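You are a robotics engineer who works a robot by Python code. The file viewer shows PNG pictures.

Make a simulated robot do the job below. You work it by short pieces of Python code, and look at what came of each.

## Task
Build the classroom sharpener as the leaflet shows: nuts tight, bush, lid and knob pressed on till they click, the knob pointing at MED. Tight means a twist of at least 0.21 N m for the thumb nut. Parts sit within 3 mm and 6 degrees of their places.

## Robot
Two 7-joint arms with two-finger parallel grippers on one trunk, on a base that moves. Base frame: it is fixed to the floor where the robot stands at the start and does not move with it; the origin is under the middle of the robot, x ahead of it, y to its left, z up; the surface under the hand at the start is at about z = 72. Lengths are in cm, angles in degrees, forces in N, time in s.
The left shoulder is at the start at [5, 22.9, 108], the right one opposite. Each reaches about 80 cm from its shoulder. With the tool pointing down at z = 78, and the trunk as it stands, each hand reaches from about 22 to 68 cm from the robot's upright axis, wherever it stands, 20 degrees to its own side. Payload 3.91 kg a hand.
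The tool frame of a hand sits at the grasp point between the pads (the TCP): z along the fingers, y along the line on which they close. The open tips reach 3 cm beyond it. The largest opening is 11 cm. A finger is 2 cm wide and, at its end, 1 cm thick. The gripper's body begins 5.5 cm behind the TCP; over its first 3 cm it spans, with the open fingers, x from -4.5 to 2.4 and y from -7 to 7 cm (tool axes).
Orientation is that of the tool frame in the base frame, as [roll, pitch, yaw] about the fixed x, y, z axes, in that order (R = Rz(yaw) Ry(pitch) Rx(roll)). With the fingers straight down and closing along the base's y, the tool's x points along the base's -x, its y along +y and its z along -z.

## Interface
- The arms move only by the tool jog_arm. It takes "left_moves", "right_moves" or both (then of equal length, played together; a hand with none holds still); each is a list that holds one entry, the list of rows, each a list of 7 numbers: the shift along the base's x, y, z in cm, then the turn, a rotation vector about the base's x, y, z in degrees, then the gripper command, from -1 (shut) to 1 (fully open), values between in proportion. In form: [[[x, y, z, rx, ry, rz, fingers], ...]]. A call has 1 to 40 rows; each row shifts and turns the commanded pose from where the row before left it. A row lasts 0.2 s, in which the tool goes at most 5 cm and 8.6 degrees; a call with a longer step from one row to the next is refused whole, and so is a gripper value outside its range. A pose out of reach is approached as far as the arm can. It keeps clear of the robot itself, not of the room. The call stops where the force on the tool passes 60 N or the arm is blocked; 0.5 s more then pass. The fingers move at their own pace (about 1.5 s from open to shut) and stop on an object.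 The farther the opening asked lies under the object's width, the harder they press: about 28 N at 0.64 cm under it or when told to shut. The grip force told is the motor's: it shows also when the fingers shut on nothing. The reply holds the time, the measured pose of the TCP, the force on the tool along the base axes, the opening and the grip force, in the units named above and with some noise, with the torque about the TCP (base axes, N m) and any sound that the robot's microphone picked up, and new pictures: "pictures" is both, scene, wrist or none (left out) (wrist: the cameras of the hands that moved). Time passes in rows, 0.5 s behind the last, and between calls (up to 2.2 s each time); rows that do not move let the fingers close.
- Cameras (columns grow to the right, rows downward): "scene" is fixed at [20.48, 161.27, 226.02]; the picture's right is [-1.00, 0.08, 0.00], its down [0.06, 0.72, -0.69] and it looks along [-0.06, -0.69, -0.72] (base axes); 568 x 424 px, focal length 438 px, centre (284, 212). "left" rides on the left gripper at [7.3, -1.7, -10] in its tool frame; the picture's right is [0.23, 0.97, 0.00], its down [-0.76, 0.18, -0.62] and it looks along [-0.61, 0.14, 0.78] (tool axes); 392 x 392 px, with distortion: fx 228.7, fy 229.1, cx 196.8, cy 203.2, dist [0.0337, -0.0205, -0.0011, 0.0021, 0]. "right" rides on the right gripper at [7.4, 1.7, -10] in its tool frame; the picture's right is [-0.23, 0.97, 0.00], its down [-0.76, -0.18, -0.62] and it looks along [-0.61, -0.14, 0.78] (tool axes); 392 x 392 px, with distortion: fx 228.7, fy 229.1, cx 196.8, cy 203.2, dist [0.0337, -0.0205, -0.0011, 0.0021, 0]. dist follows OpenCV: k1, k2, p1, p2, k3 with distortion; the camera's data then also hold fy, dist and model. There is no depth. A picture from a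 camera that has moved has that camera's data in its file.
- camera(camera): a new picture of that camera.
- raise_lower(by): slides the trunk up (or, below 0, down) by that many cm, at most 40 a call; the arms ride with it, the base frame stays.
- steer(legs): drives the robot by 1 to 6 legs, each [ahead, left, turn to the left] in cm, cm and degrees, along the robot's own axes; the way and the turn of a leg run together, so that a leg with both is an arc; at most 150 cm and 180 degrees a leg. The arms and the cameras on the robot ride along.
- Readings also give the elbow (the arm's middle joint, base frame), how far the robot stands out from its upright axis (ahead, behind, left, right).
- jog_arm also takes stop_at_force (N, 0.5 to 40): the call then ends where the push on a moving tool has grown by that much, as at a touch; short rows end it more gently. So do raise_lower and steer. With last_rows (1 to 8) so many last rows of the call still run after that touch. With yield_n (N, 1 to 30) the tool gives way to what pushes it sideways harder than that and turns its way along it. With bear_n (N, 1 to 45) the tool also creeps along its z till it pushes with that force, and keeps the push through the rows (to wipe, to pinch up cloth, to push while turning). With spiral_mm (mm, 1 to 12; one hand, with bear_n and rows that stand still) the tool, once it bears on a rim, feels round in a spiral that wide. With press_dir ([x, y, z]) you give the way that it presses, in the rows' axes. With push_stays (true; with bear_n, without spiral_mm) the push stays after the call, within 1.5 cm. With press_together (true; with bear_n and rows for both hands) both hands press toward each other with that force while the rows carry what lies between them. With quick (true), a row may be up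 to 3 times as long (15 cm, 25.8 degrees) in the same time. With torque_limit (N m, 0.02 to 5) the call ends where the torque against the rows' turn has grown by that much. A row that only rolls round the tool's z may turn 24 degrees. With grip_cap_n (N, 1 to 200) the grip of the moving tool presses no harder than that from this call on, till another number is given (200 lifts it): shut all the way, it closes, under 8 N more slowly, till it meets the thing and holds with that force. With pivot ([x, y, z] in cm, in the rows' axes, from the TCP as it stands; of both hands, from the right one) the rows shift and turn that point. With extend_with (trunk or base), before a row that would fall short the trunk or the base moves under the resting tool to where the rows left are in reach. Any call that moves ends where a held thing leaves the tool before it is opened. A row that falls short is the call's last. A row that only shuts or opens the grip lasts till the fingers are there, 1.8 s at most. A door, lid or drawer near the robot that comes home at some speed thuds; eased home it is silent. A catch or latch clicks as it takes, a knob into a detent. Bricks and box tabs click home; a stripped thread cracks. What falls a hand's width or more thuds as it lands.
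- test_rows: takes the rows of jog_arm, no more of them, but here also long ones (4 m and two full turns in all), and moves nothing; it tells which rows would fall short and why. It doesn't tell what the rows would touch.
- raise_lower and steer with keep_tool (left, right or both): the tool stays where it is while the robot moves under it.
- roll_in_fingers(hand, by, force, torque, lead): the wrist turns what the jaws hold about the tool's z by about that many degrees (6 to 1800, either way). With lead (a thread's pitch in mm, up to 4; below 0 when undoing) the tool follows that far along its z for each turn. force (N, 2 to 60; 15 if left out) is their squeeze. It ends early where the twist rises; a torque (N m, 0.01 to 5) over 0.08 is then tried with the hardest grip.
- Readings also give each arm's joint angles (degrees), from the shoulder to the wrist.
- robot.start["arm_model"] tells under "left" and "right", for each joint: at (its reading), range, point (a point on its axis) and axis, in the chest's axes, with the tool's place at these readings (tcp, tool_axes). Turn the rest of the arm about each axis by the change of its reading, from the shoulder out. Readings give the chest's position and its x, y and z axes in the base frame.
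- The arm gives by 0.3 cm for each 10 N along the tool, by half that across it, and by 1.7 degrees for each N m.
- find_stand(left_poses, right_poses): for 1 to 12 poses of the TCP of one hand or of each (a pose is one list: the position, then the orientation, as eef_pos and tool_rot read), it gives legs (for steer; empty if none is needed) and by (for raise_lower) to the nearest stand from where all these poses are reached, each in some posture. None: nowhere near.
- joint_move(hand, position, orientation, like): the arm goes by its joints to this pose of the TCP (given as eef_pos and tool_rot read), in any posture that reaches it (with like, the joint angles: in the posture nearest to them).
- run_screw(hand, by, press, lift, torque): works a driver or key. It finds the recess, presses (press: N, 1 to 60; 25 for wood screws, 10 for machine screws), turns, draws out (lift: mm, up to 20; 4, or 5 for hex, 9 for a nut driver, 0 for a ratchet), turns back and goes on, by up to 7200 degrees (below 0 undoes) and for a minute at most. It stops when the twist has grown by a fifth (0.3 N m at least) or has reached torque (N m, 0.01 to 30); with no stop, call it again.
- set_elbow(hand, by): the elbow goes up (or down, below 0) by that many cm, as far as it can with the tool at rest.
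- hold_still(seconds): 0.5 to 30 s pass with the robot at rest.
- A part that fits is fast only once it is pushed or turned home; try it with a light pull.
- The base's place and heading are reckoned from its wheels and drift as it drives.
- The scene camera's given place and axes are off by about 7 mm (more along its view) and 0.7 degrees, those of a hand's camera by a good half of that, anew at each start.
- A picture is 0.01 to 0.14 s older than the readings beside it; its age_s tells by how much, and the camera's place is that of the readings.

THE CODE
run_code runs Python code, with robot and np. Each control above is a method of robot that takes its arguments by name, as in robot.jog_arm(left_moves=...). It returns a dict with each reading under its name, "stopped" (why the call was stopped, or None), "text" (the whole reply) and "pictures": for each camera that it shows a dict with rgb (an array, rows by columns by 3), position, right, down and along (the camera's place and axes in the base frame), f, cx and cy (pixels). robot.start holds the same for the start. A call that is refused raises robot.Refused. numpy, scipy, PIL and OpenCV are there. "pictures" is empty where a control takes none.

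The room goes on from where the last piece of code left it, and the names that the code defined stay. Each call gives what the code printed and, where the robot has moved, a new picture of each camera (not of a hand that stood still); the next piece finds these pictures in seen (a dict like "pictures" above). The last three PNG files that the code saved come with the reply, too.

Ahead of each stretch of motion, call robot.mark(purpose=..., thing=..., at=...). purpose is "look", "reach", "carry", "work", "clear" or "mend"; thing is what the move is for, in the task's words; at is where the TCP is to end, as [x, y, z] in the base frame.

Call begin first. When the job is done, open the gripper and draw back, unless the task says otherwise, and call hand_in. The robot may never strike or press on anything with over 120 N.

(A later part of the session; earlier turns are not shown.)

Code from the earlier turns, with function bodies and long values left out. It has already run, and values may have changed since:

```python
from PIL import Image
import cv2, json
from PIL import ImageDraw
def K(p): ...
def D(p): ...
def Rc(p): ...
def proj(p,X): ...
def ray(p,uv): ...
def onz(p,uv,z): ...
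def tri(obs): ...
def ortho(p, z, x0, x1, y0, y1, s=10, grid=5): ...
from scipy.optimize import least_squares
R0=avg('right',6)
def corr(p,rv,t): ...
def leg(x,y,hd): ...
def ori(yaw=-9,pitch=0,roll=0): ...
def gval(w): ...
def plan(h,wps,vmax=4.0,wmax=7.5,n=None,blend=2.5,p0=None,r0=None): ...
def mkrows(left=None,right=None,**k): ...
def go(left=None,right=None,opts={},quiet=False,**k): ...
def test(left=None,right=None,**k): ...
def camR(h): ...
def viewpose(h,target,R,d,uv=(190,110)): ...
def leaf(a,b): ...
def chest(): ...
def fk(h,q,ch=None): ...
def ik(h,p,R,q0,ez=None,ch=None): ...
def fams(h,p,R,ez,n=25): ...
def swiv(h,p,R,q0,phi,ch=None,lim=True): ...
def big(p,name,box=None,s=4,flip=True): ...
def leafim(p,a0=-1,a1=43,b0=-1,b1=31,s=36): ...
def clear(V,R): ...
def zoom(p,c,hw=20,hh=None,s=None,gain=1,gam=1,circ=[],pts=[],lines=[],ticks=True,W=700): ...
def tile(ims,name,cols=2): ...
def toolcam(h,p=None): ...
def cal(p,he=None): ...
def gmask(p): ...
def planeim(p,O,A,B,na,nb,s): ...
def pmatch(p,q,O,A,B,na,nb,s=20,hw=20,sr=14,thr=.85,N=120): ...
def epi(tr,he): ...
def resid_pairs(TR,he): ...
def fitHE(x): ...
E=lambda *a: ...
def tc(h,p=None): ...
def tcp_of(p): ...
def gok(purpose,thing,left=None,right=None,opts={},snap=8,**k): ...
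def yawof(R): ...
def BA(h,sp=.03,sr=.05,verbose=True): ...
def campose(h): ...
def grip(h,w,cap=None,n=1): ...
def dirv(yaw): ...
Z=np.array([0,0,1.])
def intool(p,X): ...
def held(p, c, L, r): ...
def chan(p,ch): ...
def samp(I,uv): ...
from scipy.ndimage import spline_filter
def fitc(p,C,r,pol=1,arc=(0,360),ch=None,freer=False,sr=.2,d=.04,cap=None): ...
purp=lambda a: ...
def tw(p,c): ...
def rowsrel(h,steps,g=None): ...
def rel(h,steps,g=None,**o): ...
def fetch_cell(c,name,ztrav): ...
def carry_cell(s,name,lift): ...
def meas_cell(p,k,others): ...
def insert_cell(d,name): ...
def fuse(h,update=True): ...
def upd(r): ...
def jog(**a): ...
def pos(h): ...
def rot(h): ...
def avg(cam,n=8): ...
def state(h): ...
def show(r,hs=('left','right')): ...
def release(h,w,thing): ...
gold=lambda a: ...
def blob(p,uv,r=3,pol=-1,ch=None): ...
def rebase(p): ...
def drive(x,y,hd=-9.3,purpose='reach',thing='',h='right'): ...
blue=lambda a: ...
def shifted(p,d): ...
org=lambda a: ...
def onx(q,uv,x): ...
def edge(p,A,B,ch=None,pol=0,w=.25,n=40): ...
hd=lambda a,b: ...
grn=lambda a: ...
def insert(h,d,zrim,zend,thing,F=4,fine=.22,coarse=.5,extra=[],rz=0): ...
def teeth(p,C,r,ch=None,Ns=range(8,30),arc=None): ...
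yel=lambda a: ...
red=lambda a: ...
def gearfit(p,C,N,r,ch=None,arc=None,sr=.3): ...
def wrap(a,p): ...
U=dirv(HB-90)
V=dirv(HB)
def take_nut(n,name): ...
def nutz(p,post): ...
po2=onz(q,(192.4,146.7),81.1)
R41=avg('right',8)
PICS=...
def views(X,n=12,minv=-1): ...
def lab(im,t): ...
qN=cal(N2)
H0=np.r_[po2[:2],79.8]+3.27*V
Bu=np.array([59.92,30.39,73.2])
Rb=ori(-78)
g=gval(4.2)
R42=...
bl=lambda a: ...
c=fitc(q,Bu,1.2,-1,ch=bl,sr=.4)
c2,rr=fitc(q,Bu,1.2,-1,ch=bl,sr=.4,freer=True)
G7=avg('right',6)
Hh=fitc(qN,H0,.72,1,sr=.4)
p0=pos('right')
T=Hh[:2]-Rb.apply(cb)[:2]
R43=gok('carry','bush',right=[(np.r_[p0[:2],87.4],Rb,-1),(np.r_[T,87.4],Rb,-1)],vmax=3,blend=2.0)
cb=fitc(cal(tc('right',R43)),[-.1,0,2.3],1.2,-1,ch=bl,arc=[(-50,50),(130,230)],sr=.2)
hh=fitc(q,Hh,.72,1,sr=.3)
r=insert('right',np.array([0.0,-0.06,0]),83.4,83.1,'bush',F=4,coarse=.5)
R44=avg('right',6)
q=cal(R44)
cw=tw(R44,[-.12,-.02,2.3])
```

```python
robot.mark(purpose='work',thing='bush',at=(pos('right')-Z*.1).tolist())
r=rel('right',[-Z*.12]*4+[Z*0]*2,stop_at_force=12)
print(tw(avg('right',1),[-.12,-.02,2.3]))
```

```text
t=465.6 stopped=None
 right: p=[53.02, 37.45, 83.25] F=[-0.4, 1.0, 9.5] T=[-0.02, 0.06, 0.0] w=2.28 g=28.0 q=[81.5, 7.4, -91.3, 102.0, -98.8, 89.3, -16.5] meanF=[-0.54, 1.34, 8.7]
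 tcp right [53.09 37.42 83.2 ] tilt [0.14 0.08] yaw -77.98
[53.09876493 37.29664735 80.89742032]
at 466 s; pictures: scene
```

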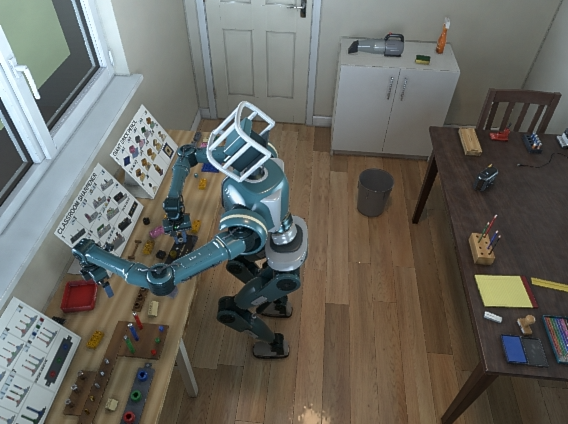

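```python
robot.mark(purpose='work',thing='bush',at=(pos('right')+Z*.05).tolist())
r=rel('right',[Z*.2,Z*.15,Z*.08]+[Z*0]*3)
# knob in stored pictures
vs=views([50.7,-13.7,73.6],8)
print([(k,round(d),round(e)) for d,k,uv,e in vs])
tile([lab(zoom(PICS[k],uv,hw=229*4/d,W=360,ticks=False,gain=1.5),k+' %d'%e) for d,k,uv,e in vs],'b2.png',cols=4)
```

```text
t=466.8 stopped=None
 right: p=[53.02, 37.44, 83.25] F=[0.4, 3.4, -0.9] T=[0.11, -0.05, 0.04] w=2.28 g=28.1 q=[81.5, 7.5, -91.3, 102.1, -98.8, 89.3, -16.4] meanF=[0.67, 2.95, -0.48]
 tcp right [53.1 37.4 83.2] tilt [0.08 0.07] yaw -78.01
[('R27', 25, 39), ('Rpre', 30, 49), ('R14', 36, 44), ('R2b', 39, 55), ('R2', 39, 55), ('R0', 44, 73)]
at 467 s; pictures: scene, b2.png
```

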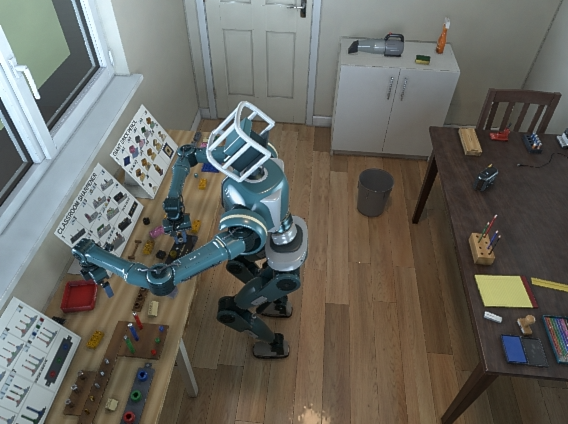

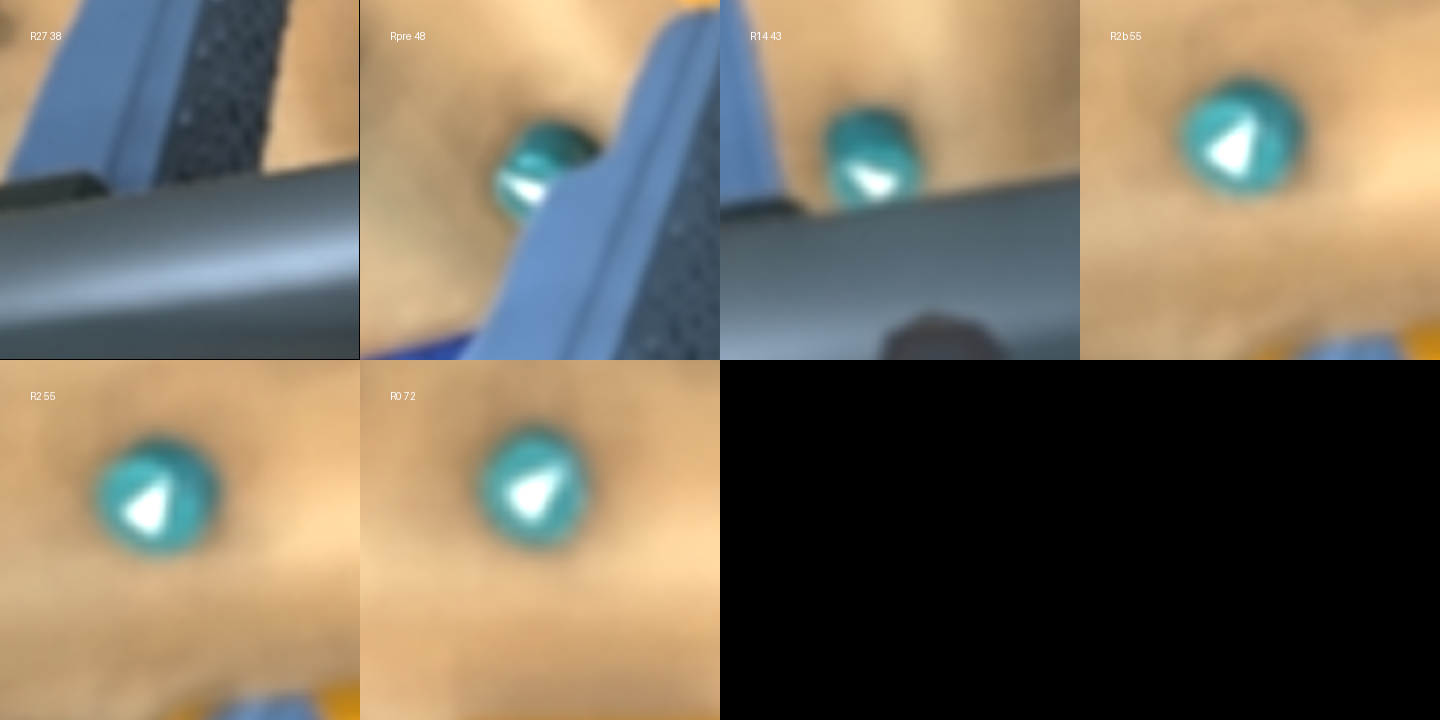

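```python
r=rel('right',[Z*.09]+[Z*0]*3)
ims=[]
for k in ['R2b','R0','R14','Rpre']:
    o=ortho(cal(PICS[k]),73.6,47.7,53.7,-16.7,-10.7,60,1);ims.append(o)
tile(ims,'b2.png',cols=4)
ortho(cal(R0),72.5,35,70,-30,5,28,5).save('b.png')
```

```text
t=467.7 stopped=None
 right: p=[53.02, 37.44, 83.25] F=[0.5, 3.2, -2.1] T=[0.08, -0.04, 0.02] w=2.28 g=28.2 q=[81.5, 7.5, -91.3, 102.1, -98.8, 89.3, -16.4] meanF=[0.95, 3.54, -2.19]
 tcp right [53.11 37.4  83.2 ] tilt [0.07 0.07] yaw -78.02
at 468 s; pictures: scene, b2.png, b.png
```

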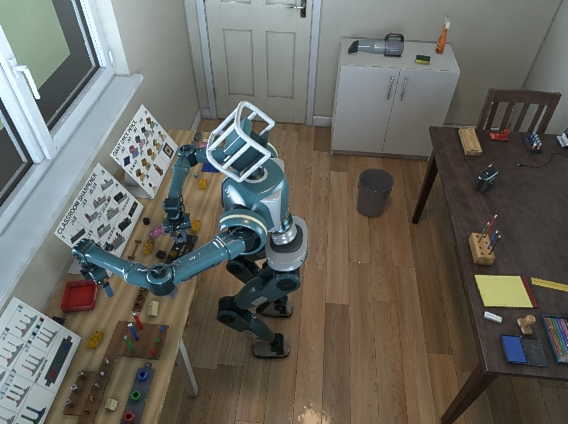

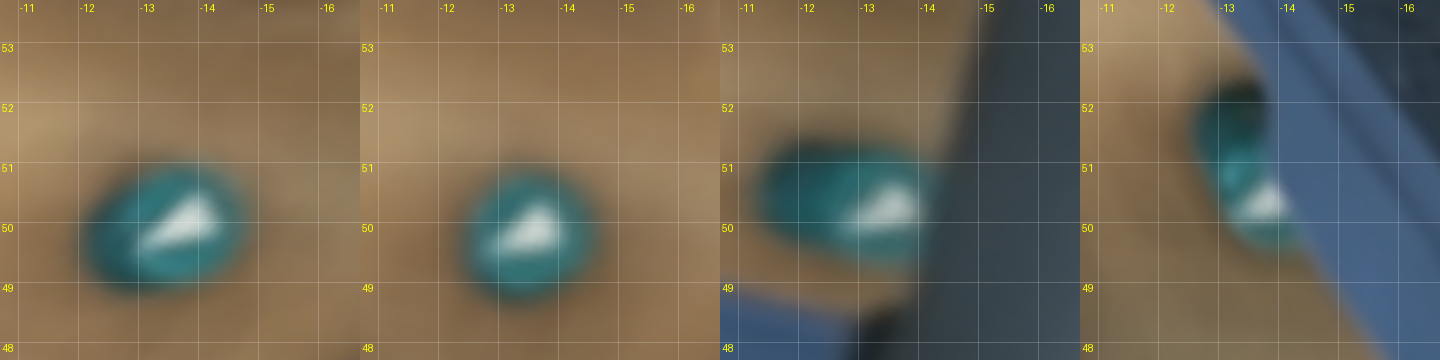

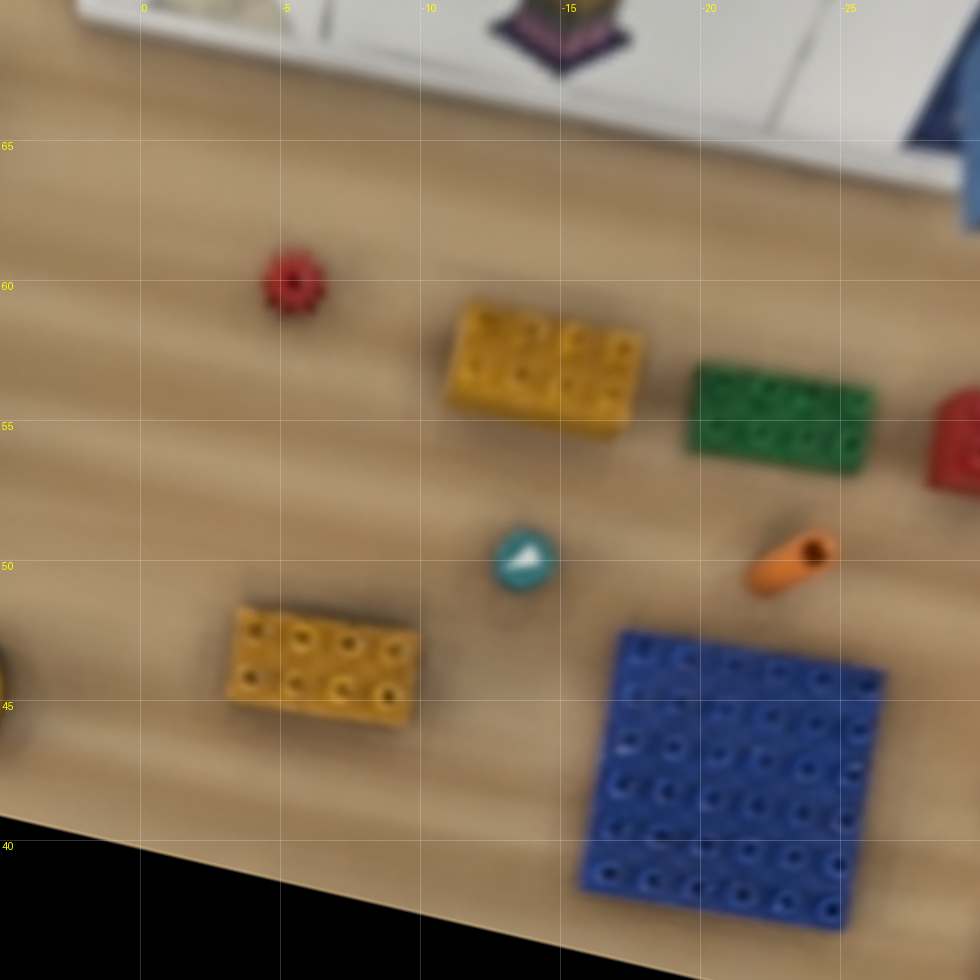

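```python
vs=views([57,58.5,75],8)
print([(k,round(d),round(e)) for d,k,uv,e in vs])
tile([lab(zoom(PICS[k],uv,hw=229*7/d,W=360,ticks=False,gain=1.3),k+' %d'%e) for d,k,uv,e in vs],'b2.png',cols=4)
vs=views([97.5,69,73],8)
print([(k,round(d),round(e)) for d,k,uv,e in vs])
tile([lab(zoom(PICS[k],uv,hw=229*8/d,W=360,ticks=False,gain=2,gam=.8),k+' %d'%e) for d,k,uv,e in vs],'b.png',cols=4)
L34=avg('left',8);big(L34,'l.png',None,3)
```

```text
[('P2', 19, 48), ('P1', 20, 43), ('G1', 23, 38), ('L8', 23, 38), ('R38', 23, 57), ('L9', 24, 44), ('L10', 25, 43), ('L11', 25, 41)]
[('L33', 38, 46), ('L26', 43, 36)]
at 468 s; pictures: b2.png, b.png, l.png
```

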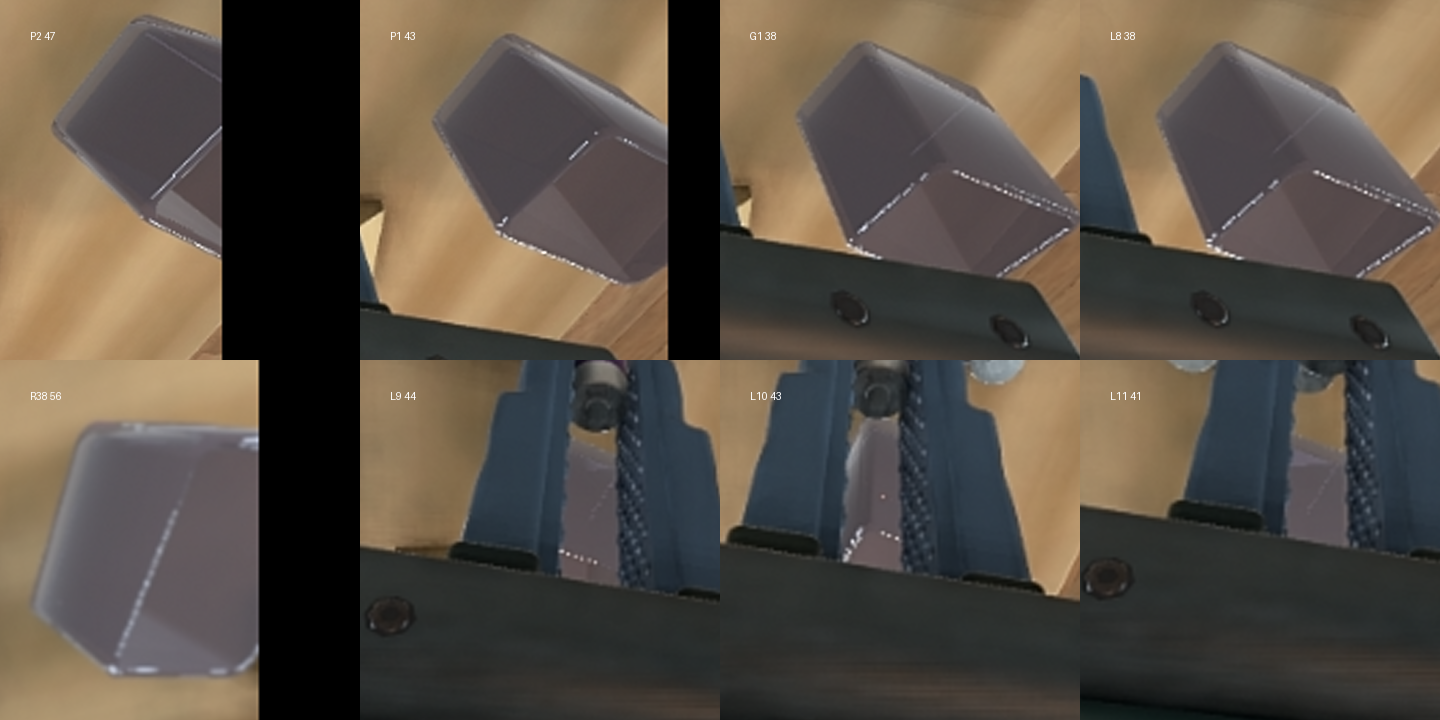

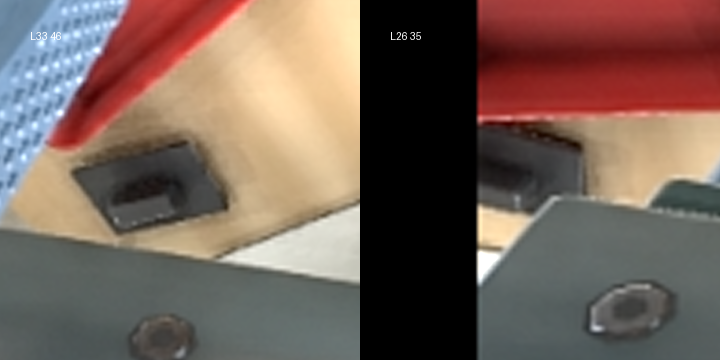

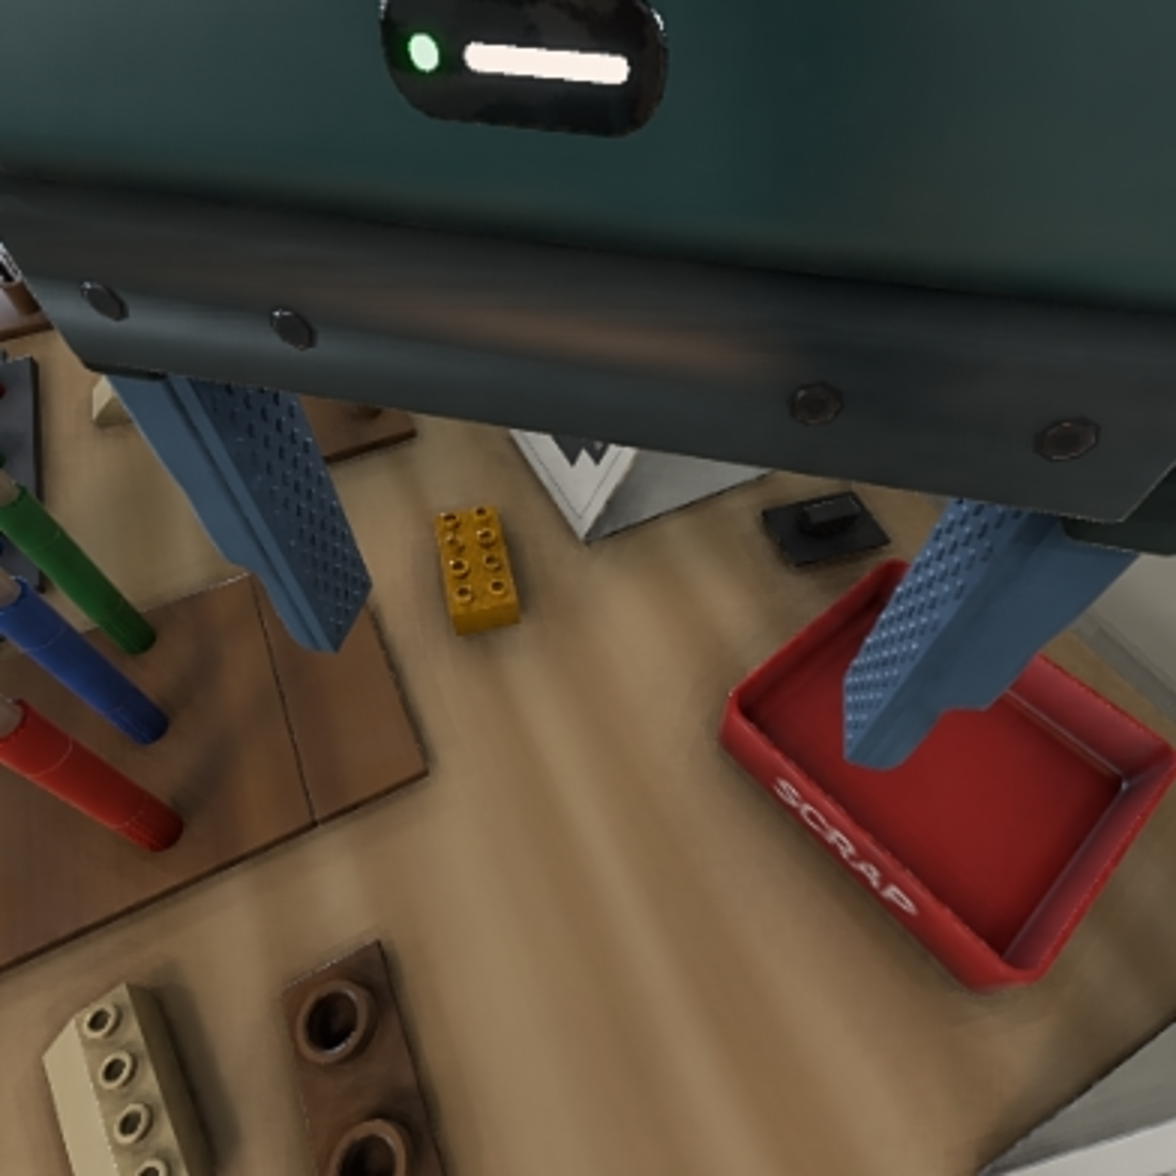

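```python
PICS['L34']=L34;PICS['R41']=R41
q=cal(L34)
tile([zoom(q,(118,215),hw=28,gain=2.2,gam=.8),ortho(q,72.1,84,110,56,82,27,2)],'l.png')
vs=views([57,58.5,78],40)
print([(k,round(d),round(e)) for d,k,uv,e in vs])
ims=[]
for k in ['L32','L31','R36','R35','L29','R29','L12','L14']:
    ims.append(lab(ortho(cal(PICS[k]),78.3,52,62,53.5,63.5,36,1),k))
tile(ims,'b2.png',cols=4)
```

```text
[('P1', 18, 36), ('G1', 21, 32), ('L8', 21, 32), ('L9', 22, 39), ('L10', 23, 38), ('L7', 24, 42), ('L17', 24, 52), ('L6', 25, 50), ('L6b', 25, 50), ('L16', 25, 50), ('R37', 26, 38), ('L25', 27, 49), ('L26', 27, 47), ('L19', 30, 45), ('L29', 35, 37), ('L2', 36, 60), ('L2s', 36, 60), ('L0', 50, 47)]
at 468 s; pictures: l.png, b2.png
```

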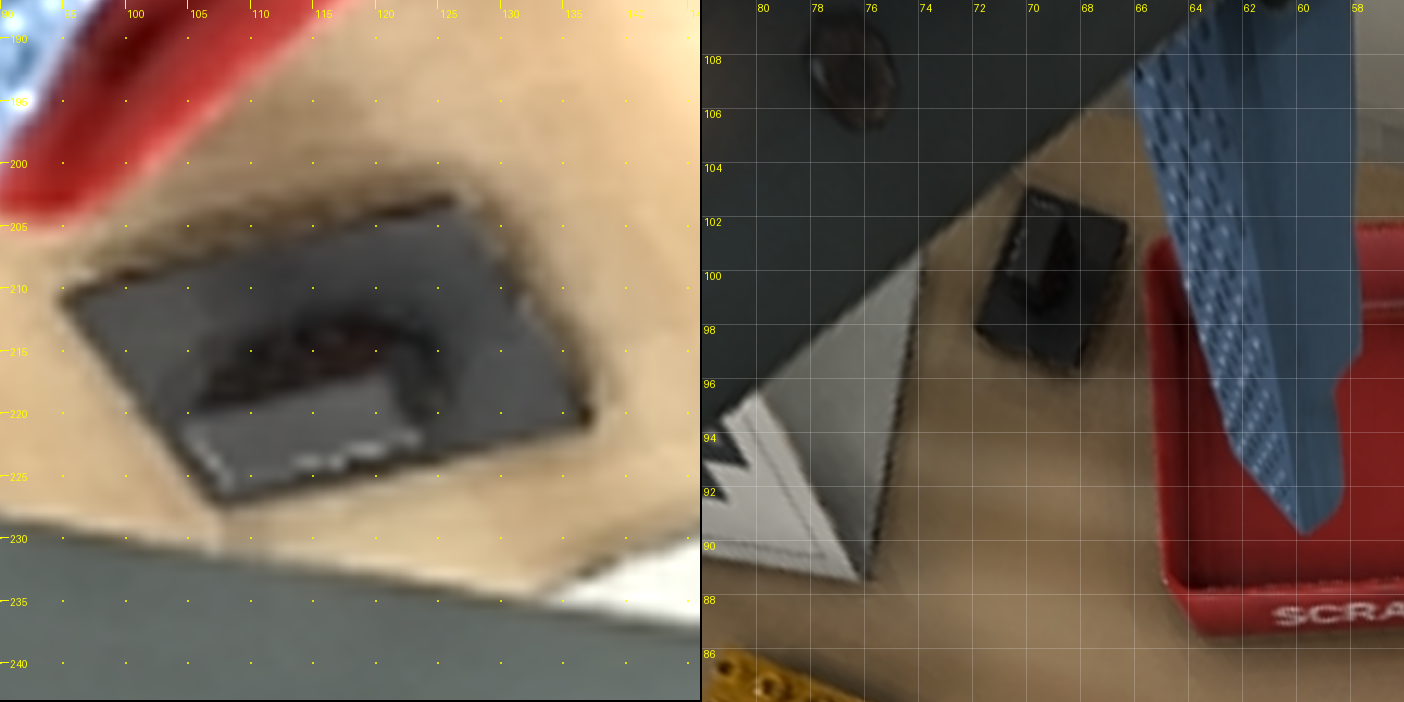

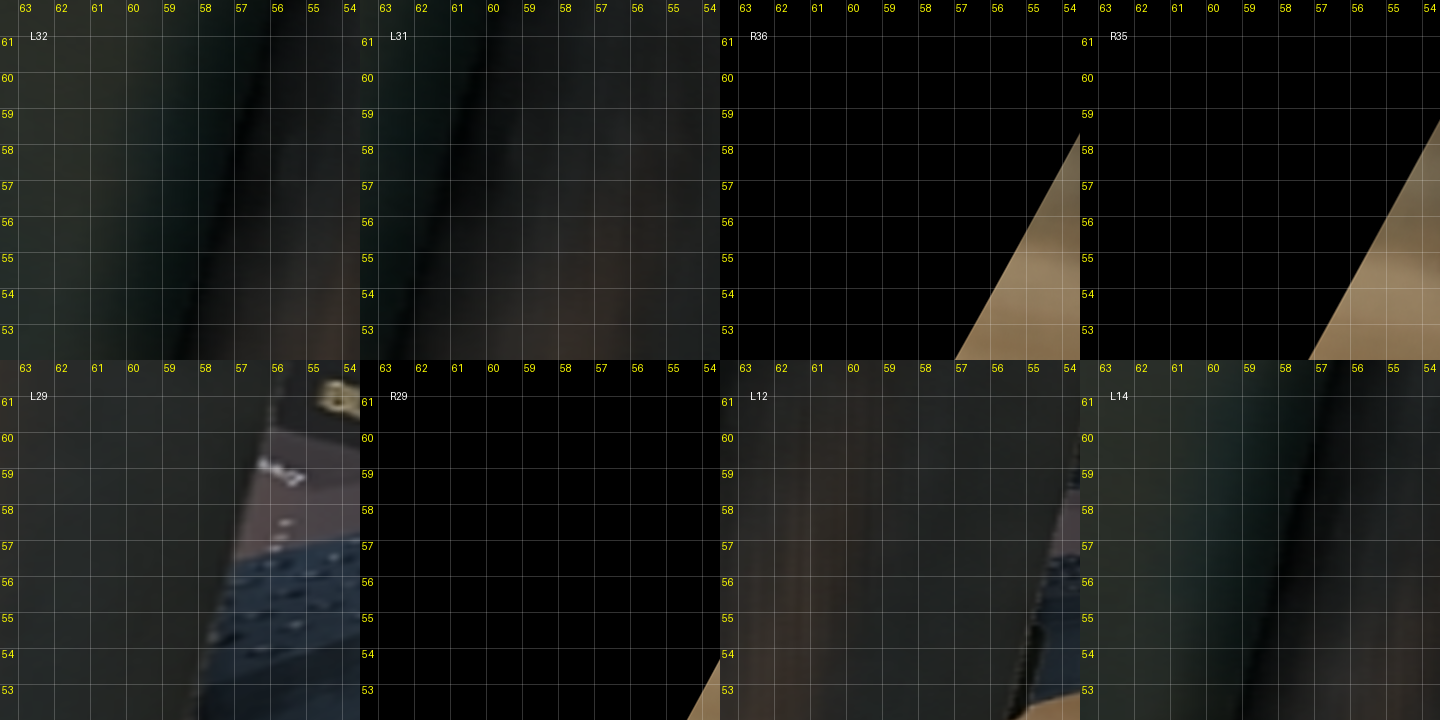

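```python
ims=[]
for k in ['L7','L17','L6b','L16','L25','L26','L19','L2']:
    ims.append(lab(ortho(cal(PICS[k]),78.3,52,62,53.5,63.5,36,1),k))
tile(ims,'b2.png',cols=4)
ims=[]
tr=np.r_[po2[:2],73.05]-3.2*V
vs=views(tr,60);print([(k,round(d),round(e)) for d,k,uv,e in vs])
def orthoUV(q,O,z,u0,u1,v0,v1,s,gain=1.,gam=1.):
    us=u1-np.arange(int((u1-u0)*s))/s;vs=v1-np.arange(int((v1-v0)*s))/s
    A,B=np.meshgrid(us,vs,indexing='ij');X=np.r_[O[:2],z]+A[...,None]*U+B[...,None]*V
    uv=proj(q,X).astype(np.float32);src=q['f32'] if 'f32' in q else q['rgb'].astype(np.float32)
    a=cv2.remap(src,uv[...,0],uv[...,1],cv2.INTER_CUBIC);a=np.clip(a/255*gain,0,1)**gam*255
    im=Image.fromarray(a.astype(np.uint8));d=ImageDraw.Draw(im,'RGBA')
    for u in np.arange(np.ceil(u0),u1): d.line([(0,(u1-u)*s),(im.width,(u1-u)*s)],fill=(255,255,255,40));d.text((2,(u1-u)*s),f'{u:g}',fill=(255,255,0))
    for v in np.arange(np.ceil(v0),v1): d.line([((v1-v)*s,0),((v1-v)*s,im.height)],fill=(255,255,255,40));d.text(((v1-v)*s+2,2),f'{v:g}',fill=(255,255,0))
    return im
PICS['R42']=R42
tile([lab(orthoUV(cal(PICS[k]),po2,73.3,-4.5,4.5,-7.5,1.5,54,2,.8),k) for k in ['L32','L31','L30','L29','R41','R40']],'b.png',cols=3)
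```

```text
[('R34', 16, 59), ('R6', 19, 46), ('R5', 19, 46), ('R16', 19, 58), ('R33', 20, 66), ('R4', 20, 48), ('R20', 23, 54), ('R12', 23, 53), ('R41', 23, 68), ('N2', 24, 63), ('R11', 24, 56), ('R19', 24, 57), ('R26', 25, 45), ('R40', 27, 70), ('R25', 27, 49), ('R7', 27, 61), ('R30', 27, 42), ('R38', 28, 49), ('R15', 28, 69), ('L29', 29, 67), ('R29', 29, 45), ('R24', 30, 53), ('L6b', 30, 55), ('L6', 30, 55), ('R10', 31, 64), ('R36', 31, 44), ('R31', 32, 55), ('Lm', 32, 48), ('R35', 34, 48), ('Lm2', 39, 40), ('L2', 41, 62), ('L2s', 41, 61), ('L0', 58, 45)]
at 468 s; pictures: b2.png, b.png
```

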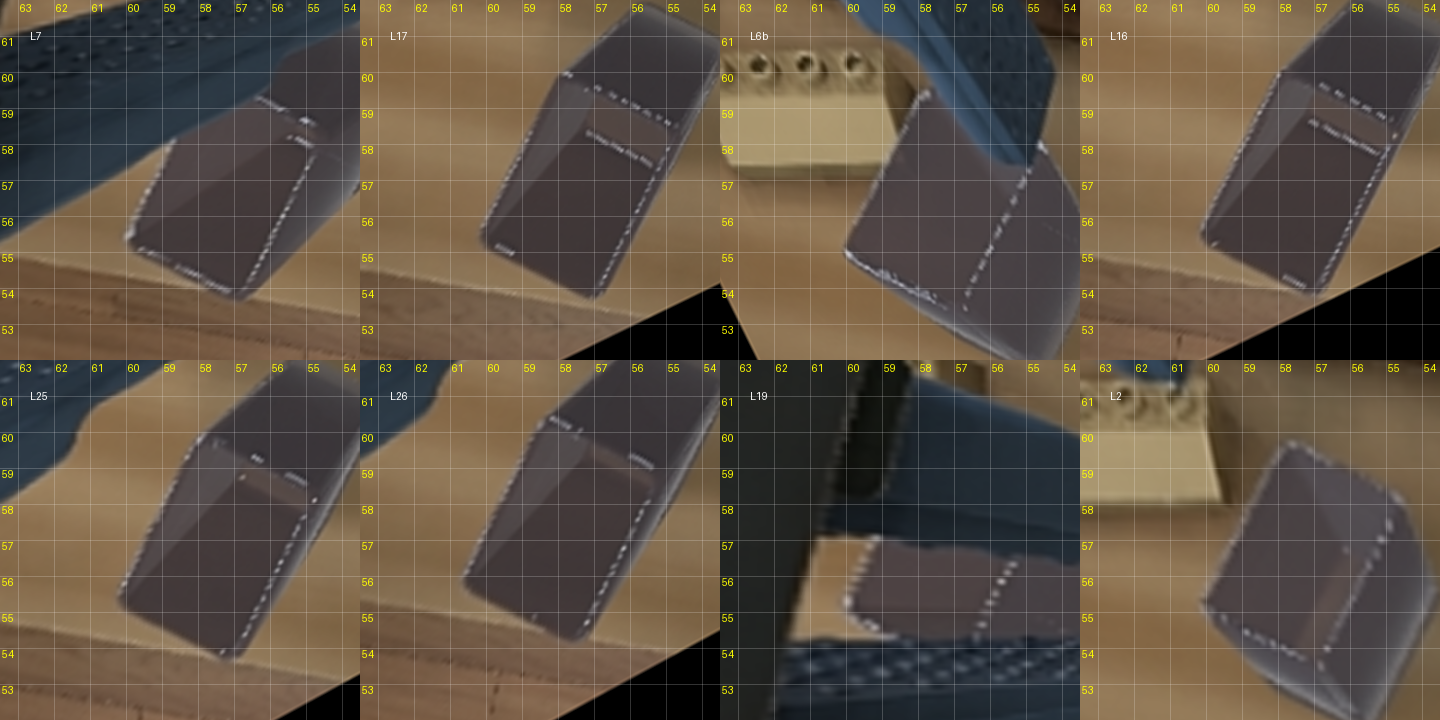

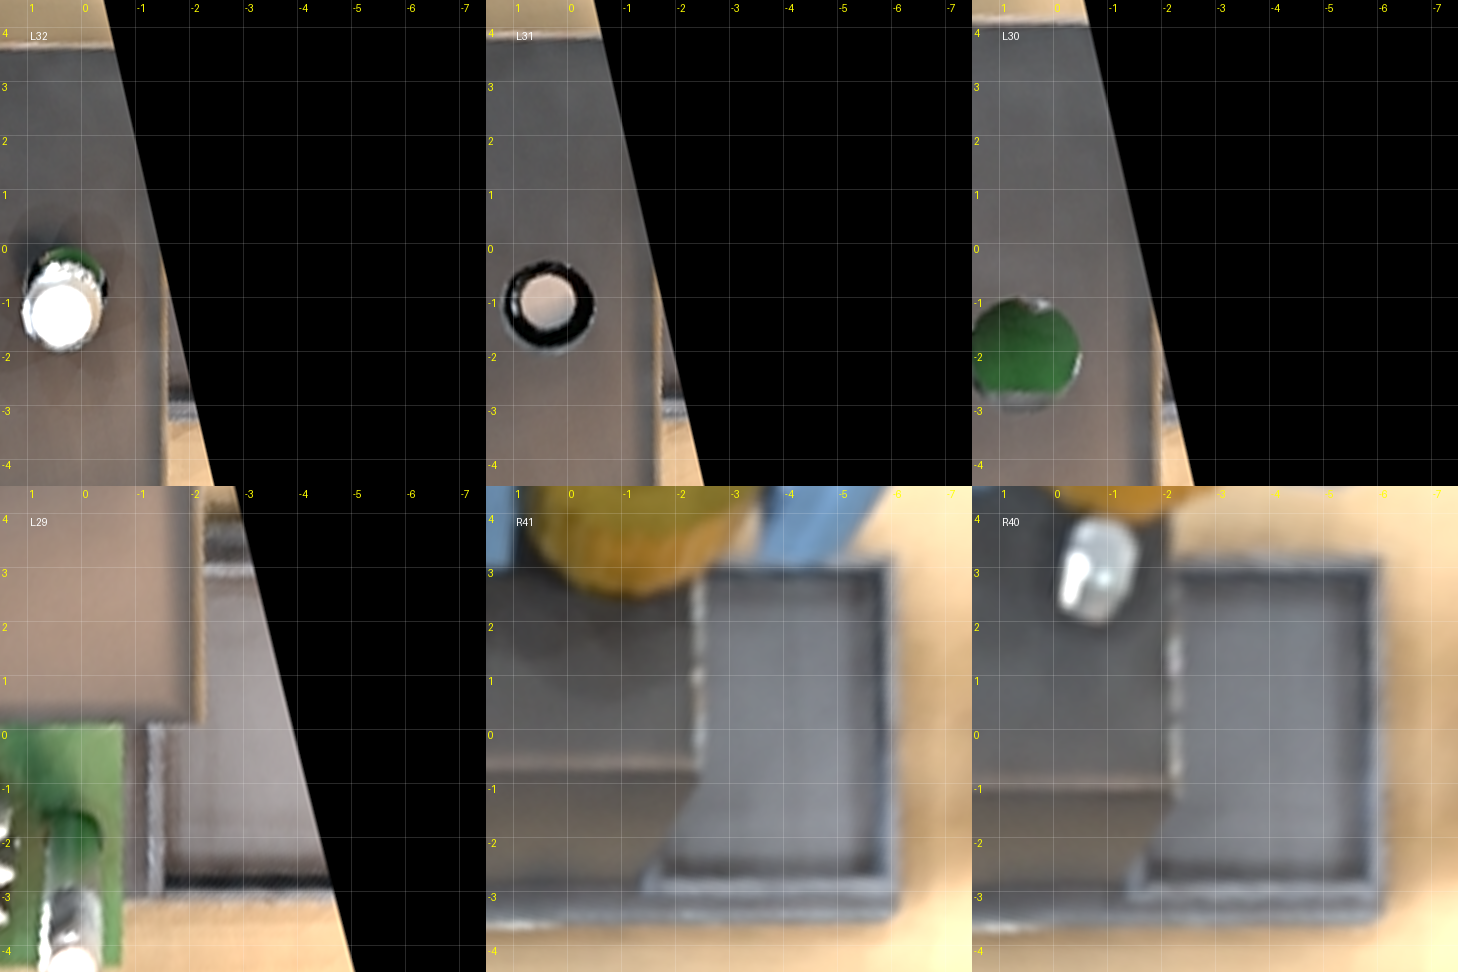

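```python
release('right',3.9,'bush')
p0=pos('right');g=gval(3.9);Kn=np.array([50.4,-13.45]);Rk=ori(-125);gl=gval(7.4);Rl=ori(64.5);pl=pos('left')
L35,R45=gok('reach','bin and knob',
  left=[(np.r_[pl[:2]*.3+np.array([57.3,58])*.7,88.5],Rl,gl),(np.array([57.3,58.0,86.0]),Rl,gl),(np.array([57.3,58.0,83.0]),Rl,gl)],
  right=[(np.r_[p0[:2],88.0],rot('right'),g),(np.r_[52.0,22,88.0],ori(-92),g),(np.r_[Kn,83],Rk,g),(np.r_[Kn,78.0],Rk,g)],vmax=4,blend=1.6)
tile([ortho(cal(L35),78.3,52,62,53,63,70,1),ortho(cal(R45),73.6,48,53,-16,-11,140,1)],'b.png')
```

```text
t=472.8 stopped=None
 left: p=[57.49, 57.94, 82.95] F=[-0.5, -1.0, -0.5] T=[-0.01, -0.01, 0.0] w=7.41 g=0.1 q=[82.7, 66.8, -93.9, 124.8, -98.3, 82.8, -47.8]
 right: p=[50.37, -13.51, 78.03] F=[-0.1, 0.3, -0.1] T=[-0.02, -0.01, -0.01] w=3.88 g=0.1 q=[75.3, 78.6, -92.3, 96.5, -94.9, 73.9, -45.9]
 cam-tcp left [57.36 57.91 82.92] tilt [-0.13 -0.19] yaw 64.44 | aim [57.3 58.  83. ]
 cam-tcp right [ 50.36 -13.58  78.11] tilt [-0.17 -0.01] yaw -124.62 | aim [ 50.4  -13.45  78.  ]
at 473 s; pictures: scene, right, left, b.png
```

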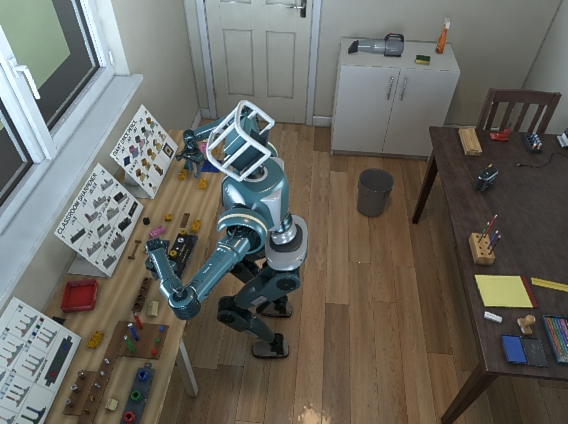

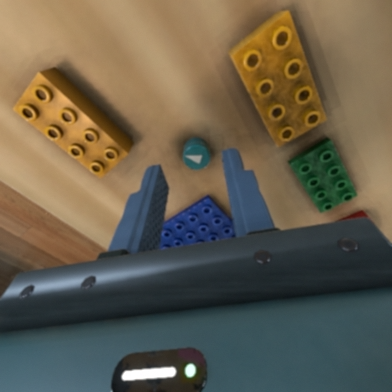

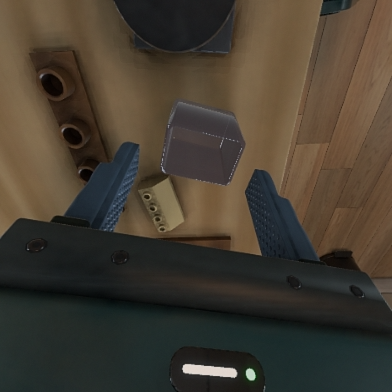

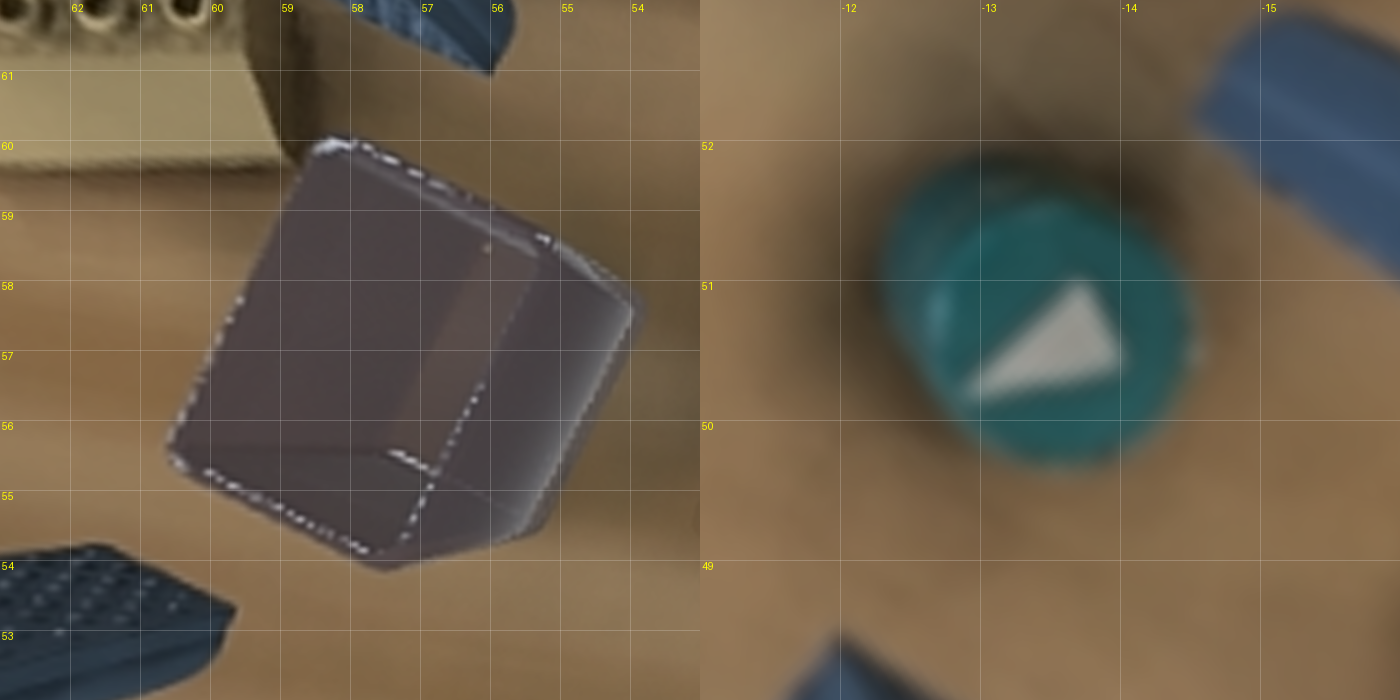

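```python
teal=lambda a:a[...,1]+a[...,2]-2*a[...,0]
q=cal(R45)
for z in (73.3,73.5,73.7):
    c,rr=fitc(q,onz(q,proj(q,np.array([50.6,-13.6,73.6])),z),.95,-1,arc=(145,325),ch=teal,freer=True);print(z,c.round(3),round(rr,3))
cb_,rb=fitc(q,[50.6,-13.6,71.9],.97,-1,arc=(-20,130),ch=teal,freer=True,sr=.4);print(cb_,rb)
print(fitc(q,[50.6,-13.6,71.9],.97,-1,arc=(-20,130),ch=teal,sr=.4))
def arrow(q,c,h0):
    """fit a blurred triangle on the plane z=c[2]"""
    from scipy.ndimage import gaussian_filter
    g=np.arange(-.9,.9,.02);A,B=np.meshgrid(g,g,indexing='ij');m=A*A+B*B<.85**2
    I=spline_filter(chan(q,lambda a:a[...,0]));Y=samp(I,proj(q,c+np.stack([A,B,0*A],-1)))
    def model(x):
        h,ox,oy,L1,L0,w,s=x;e=dirv(h);a=(A-ox)*e[0]+(B-oy)*e[1];b=-(A-ox)*e[1]+(B-oy)*e[0]
        sg=lambda t:np.clip(.5+t/.03,0,1)
        return gaussian_filter(sg(a+L0)*sg((L1-a)*w/(L1+L0)-np.abs(b)),abs(s)/.02)
    def res(x):
        M=np.c_[model(np.r_[x[:4],.3,x[4:]])[m],np.ones(m.sum())];k=np.linalg.lstsq(M,Y[m],rcond=None)[0];return M@k-Y[m]
    s=least_squares(res,[h0,0,0,.9,.36,.06],x_scale=[10,.1,.1,.1,.1,.02],diff_step=None)
    return s.x.round(3),np.sqrt(np.mean(s.fun**2)).round(1)
print(arrow(q,np.array([50.6,-13.6,73.6]),118))
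ql=cal(L35);gray=lambda a:a[...,0]-a[...,2]
def rectfit(q,c,h,a,b,ch,pol=0,sides=(0,1,2,3),w=.3,f=.75):
    e=dirv(h);n=dirv(h+90);c=np.array(c,float);o={}
    for s,(ax,t,d,l) in enumerate([(e,n,a,b),(n,e,b,a),(-e,n,a,b),(-n,e,b,a)]):
        if s in sides:
            A_,B_,err=edge(q,c+ax*d-t*l*f,c+ax*d+t*l*f,ch=ch,w=w);m=(A_+B_)/2
            o[s]=(round(float((m-c)@ax),3),round(float(wrap(hd(A_,B_)-h,90)),2),round(err,3))
    return o
print(rectfit(ql,[57.0,57.9,78.3],-25,2.6,1.9,gray,sides=(0,1,2)))
print(rectfit(ql,[57.0,57.9,71.9],-25,2.6,1.9,gray,sides=(3,),w=.5))
e=dirv(-25);n=dirv(65);c=np.array([57.0,57.9,78.3])
def box(c,h,a,b): e=dirv(h);n=dirv(h+90);c=np.array(c,float);return [c+e*a+n*b,c-e*a+n*b,c-e*a-n*b,c+e*a-n*b,c+e*a+n*b]
tile([zoom(ql,(203,143),hw=52,gain=1.6,lines=[box(c,-25,2.6,1.9),box(c-Z*6.4,-25,2.6,1.9)],W=1000)],'b.png')
```

```text
73.3 [ 50.5   -13.673  73.3  ] 0.953
73.5 [ 50.575 -13.606  73.5  ] 0.94
73.7 [ 50.649 -13.54   73.7  ] 0.927
[ 50.52587344 -13.5544652   71.9       ] 0.8439456343470706
[ 50.44810192 -13.68084994  71.9       ]
(array([ 1.1726e+02, -3.9000e-02, -2.4000e-02,  9.5500e-01,  3.5900e-01,
        7.3000e-02]), np.float64(4.9))
{0: (2.744, -1.42, np.float64(0.004)), 1: (1.88, -1.72, np.float64(0.004)), 2: (2.705, -1.43, np.float64(0.004))}
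{3: (1.843, -1.58, np.float64(0.004))}
at 473 s; pictures: b.png
```

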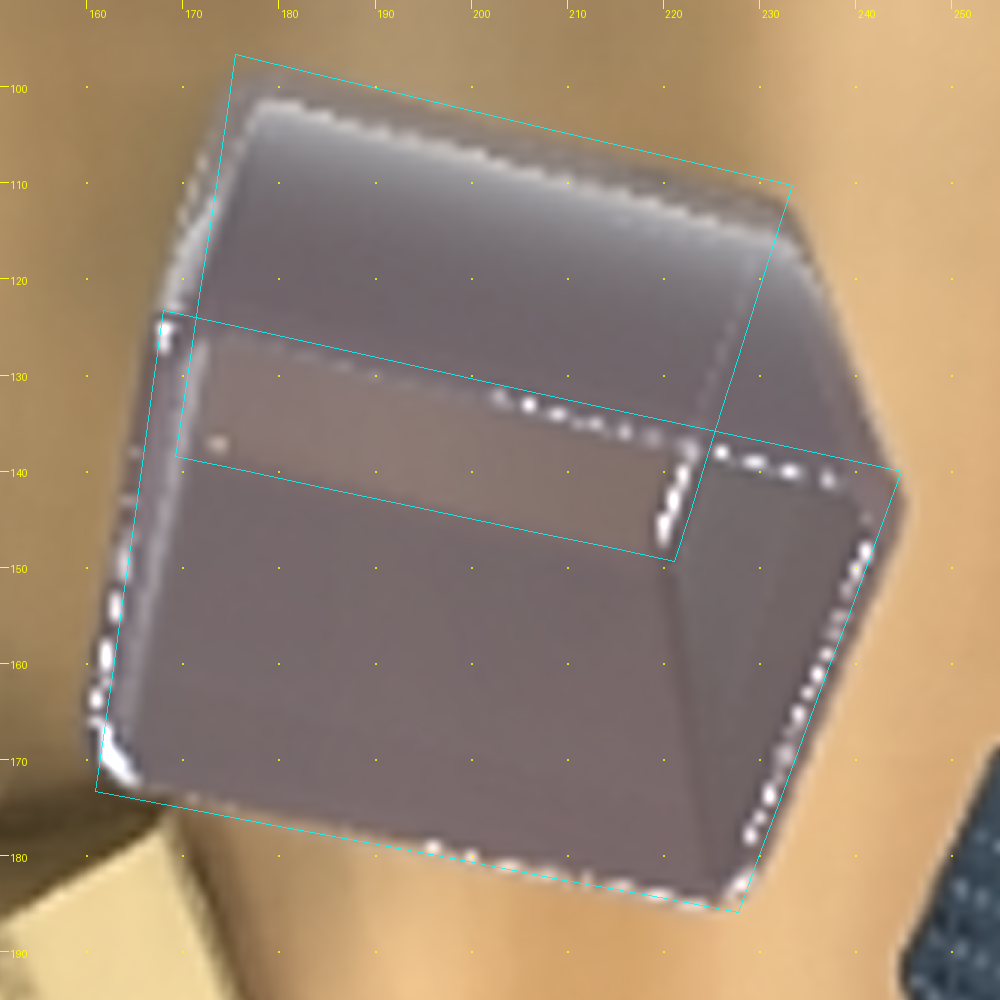

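```python
Rl=ori(63.5);Rk=ori(-125)
L36,R46=gok('reach','bin and knob',left=[(np.array([57.03,57.91,79.3]),Rl,gl)],right=[(np.array([50.5,-13.67,75.3]),Rk,g)],vmax=1.5)
q=cal(R46)
for z in (73.3,73.4,73.5):
    c,rr=fitc(q,[50.5,-13.67,z],.95,-1,arc=(145,325),ch=teal,freer=True);print(z,c.round(3),round(rr,3),intool(R46,c).round(2))
ql=cal(L36);print(rectfit(ql,[57.03,57.91,78.3],-26.5,2.7,1.9,gray,sides=(0,1,2)),rectfit(ql,[57.03,57.91,71.9],-26.5,2.7,1.9,gray,sides=(3,)))
```

```text
t=474.2 stopped=None
 left: p=[57.04, 58.0, 79.37] F=[0.3, 0.0, 0.1] T=[0.03, -0.01, -0.01] w=7.41 g=0.0 q=[78.4, 65.5, -96.2, 123.5, -103.5, 79.2, -47.9]
 right: p=[50.46, -13.58, 75.21] F=[0.5, -0.3, -0.2] T=[-0.03, 0.0, 0.01] w=3.88 g=0.0 q=[72.2, 76.8, -93.5, 94.2, -95.9, 69.7, -45.5]
 cam-tcp left [57.03 57.92 79.37] tilt [-0.14  0.4 ] yaw 63.27 | aim [57.03 57.91 79.3 ]
 cam-tcp right [ 50.49 -13.66  75.27] tilt [-0.16 -0.02] yaw -125.09 | aim [ 50.5  -13.67  75.3 ]
73.3 [ 50.526 -13.731  73.3  ] 0.943 [-0.03  0.08  1.97]
73.4 [ 50.573 -13.69   73.4  ] 0.935 [0.03 0.09 1.87]
73.5 [ 50.62 -13.65  73.5 ] 0.927 [0.09 0.11 1.77]
{0: (2.628, 0.07, np.float64(0.004)), 1: (1.801, -0.41, np.float64(0.009)), 2: (2.86, -4.5, np.float64(0.03))} {3: (1.821, -0.03, np.float64(0.005))}
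at 474 s; pictures: scene, right, left
```

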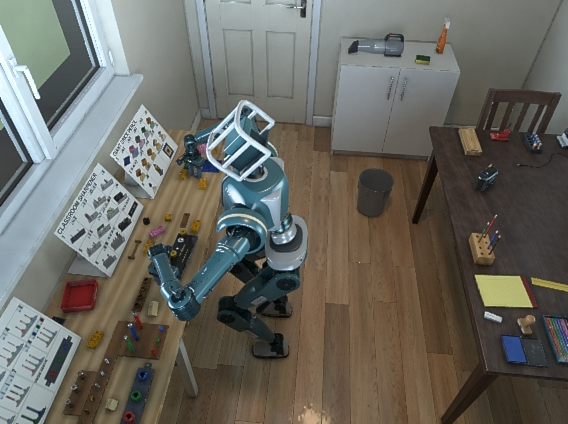

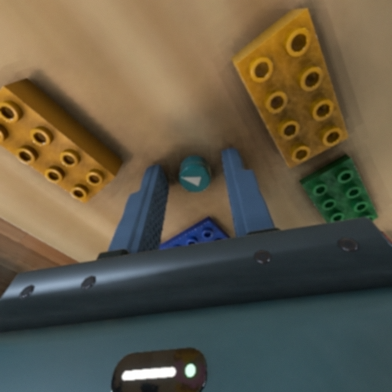

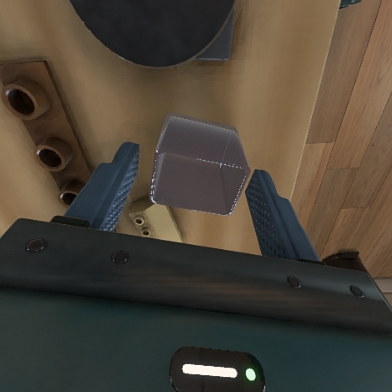

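```python
robot.mark(purpose='reach',thing='bin and knob',at=pos('left').tolist())
r=jog(left_moves=[[[0,0,0,0,0,0,-1]]],right_moves=[[[0,0,0,0,0,0,-1]]],grip_cap_n=18);show(r,['left','right'])
G8=avg('left',6);G9=avg('right',8)
ql=cal(G8);print(rectfit(ql,[57.03,57.91,78.3],-26.5,2.7,1.9,gray,sides=(1,)),rectfit(ql,[57.03,57.91,71.9],-26.5,2.7,1.9,gray,sides=(3,)))
cbin=intool(G8,[57.03,57.91,71.9]);print(cbin)
Tc=po2[:2]-3.65*V[:2];Rp=ori(74.65);p0=pos('left');off=-.7*V[:2]
L37=gok('carry','bin',left=[(np.r_[p0[:2],91.3],rot('left'),-1),(np.r_[Tc+off,91.3],Rp,-1),(np.r_[Tc+off,86],Rp,-1),(np.r_[Tc+off*.3,82.6],Rp,-1)],vmax=3.5,blend=1.5)
ql=cal(L37);big(L37,'l.png',(100,40,320,260),5)
```

```text
t=475.4 stopped=None
 left: p=[57.04, 58.01, 79.37] F=[0.3, 0.2, 0.5] T=[0.01, 0.0, 0.02] w=5.51 g=16.6 q=[78.4, 65.5, -96.2, 123.5, -103.5, 79.2, -47.9] meanF=[-0.43, 0.17, -0.14]
 right: p=[50.45, -13.57, 75.25] F=[0.1, 0.0, 0.3] T=[0.01, 0.0, -0.03] w=1.9 g=16.5 q=[72.1, 77.0, -93.3, 94.5, -96.0, 69.4, -45.4] meanF=[-0.2, 0.32, 0.0]
{1: (1.804, -0.48, np.float64(0.006))} {3: (1.816, -0.18, np.float64(0.007))}
[ 0.05778378 -0.05786987  7.47323152]
t=479.3 stopped=None
 left: p=[51.11, 30.44, 82.65] F=[1.3, -1.0, -0.5] T=[-0.03, 0.04, -0.02] w=5.51 g=16.3 q=[84.7, 13.2, -96.2, 108.8, -97.6, 84.7, 0.3]
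 cam-tcp left [51.02 30.5  82.65] tilt [ 0.21 -0.1 ] yaw 74.78 | aim [51.11 30.42 82.6 ]
at 479 s; pictures: scene, right, left, l.png
```

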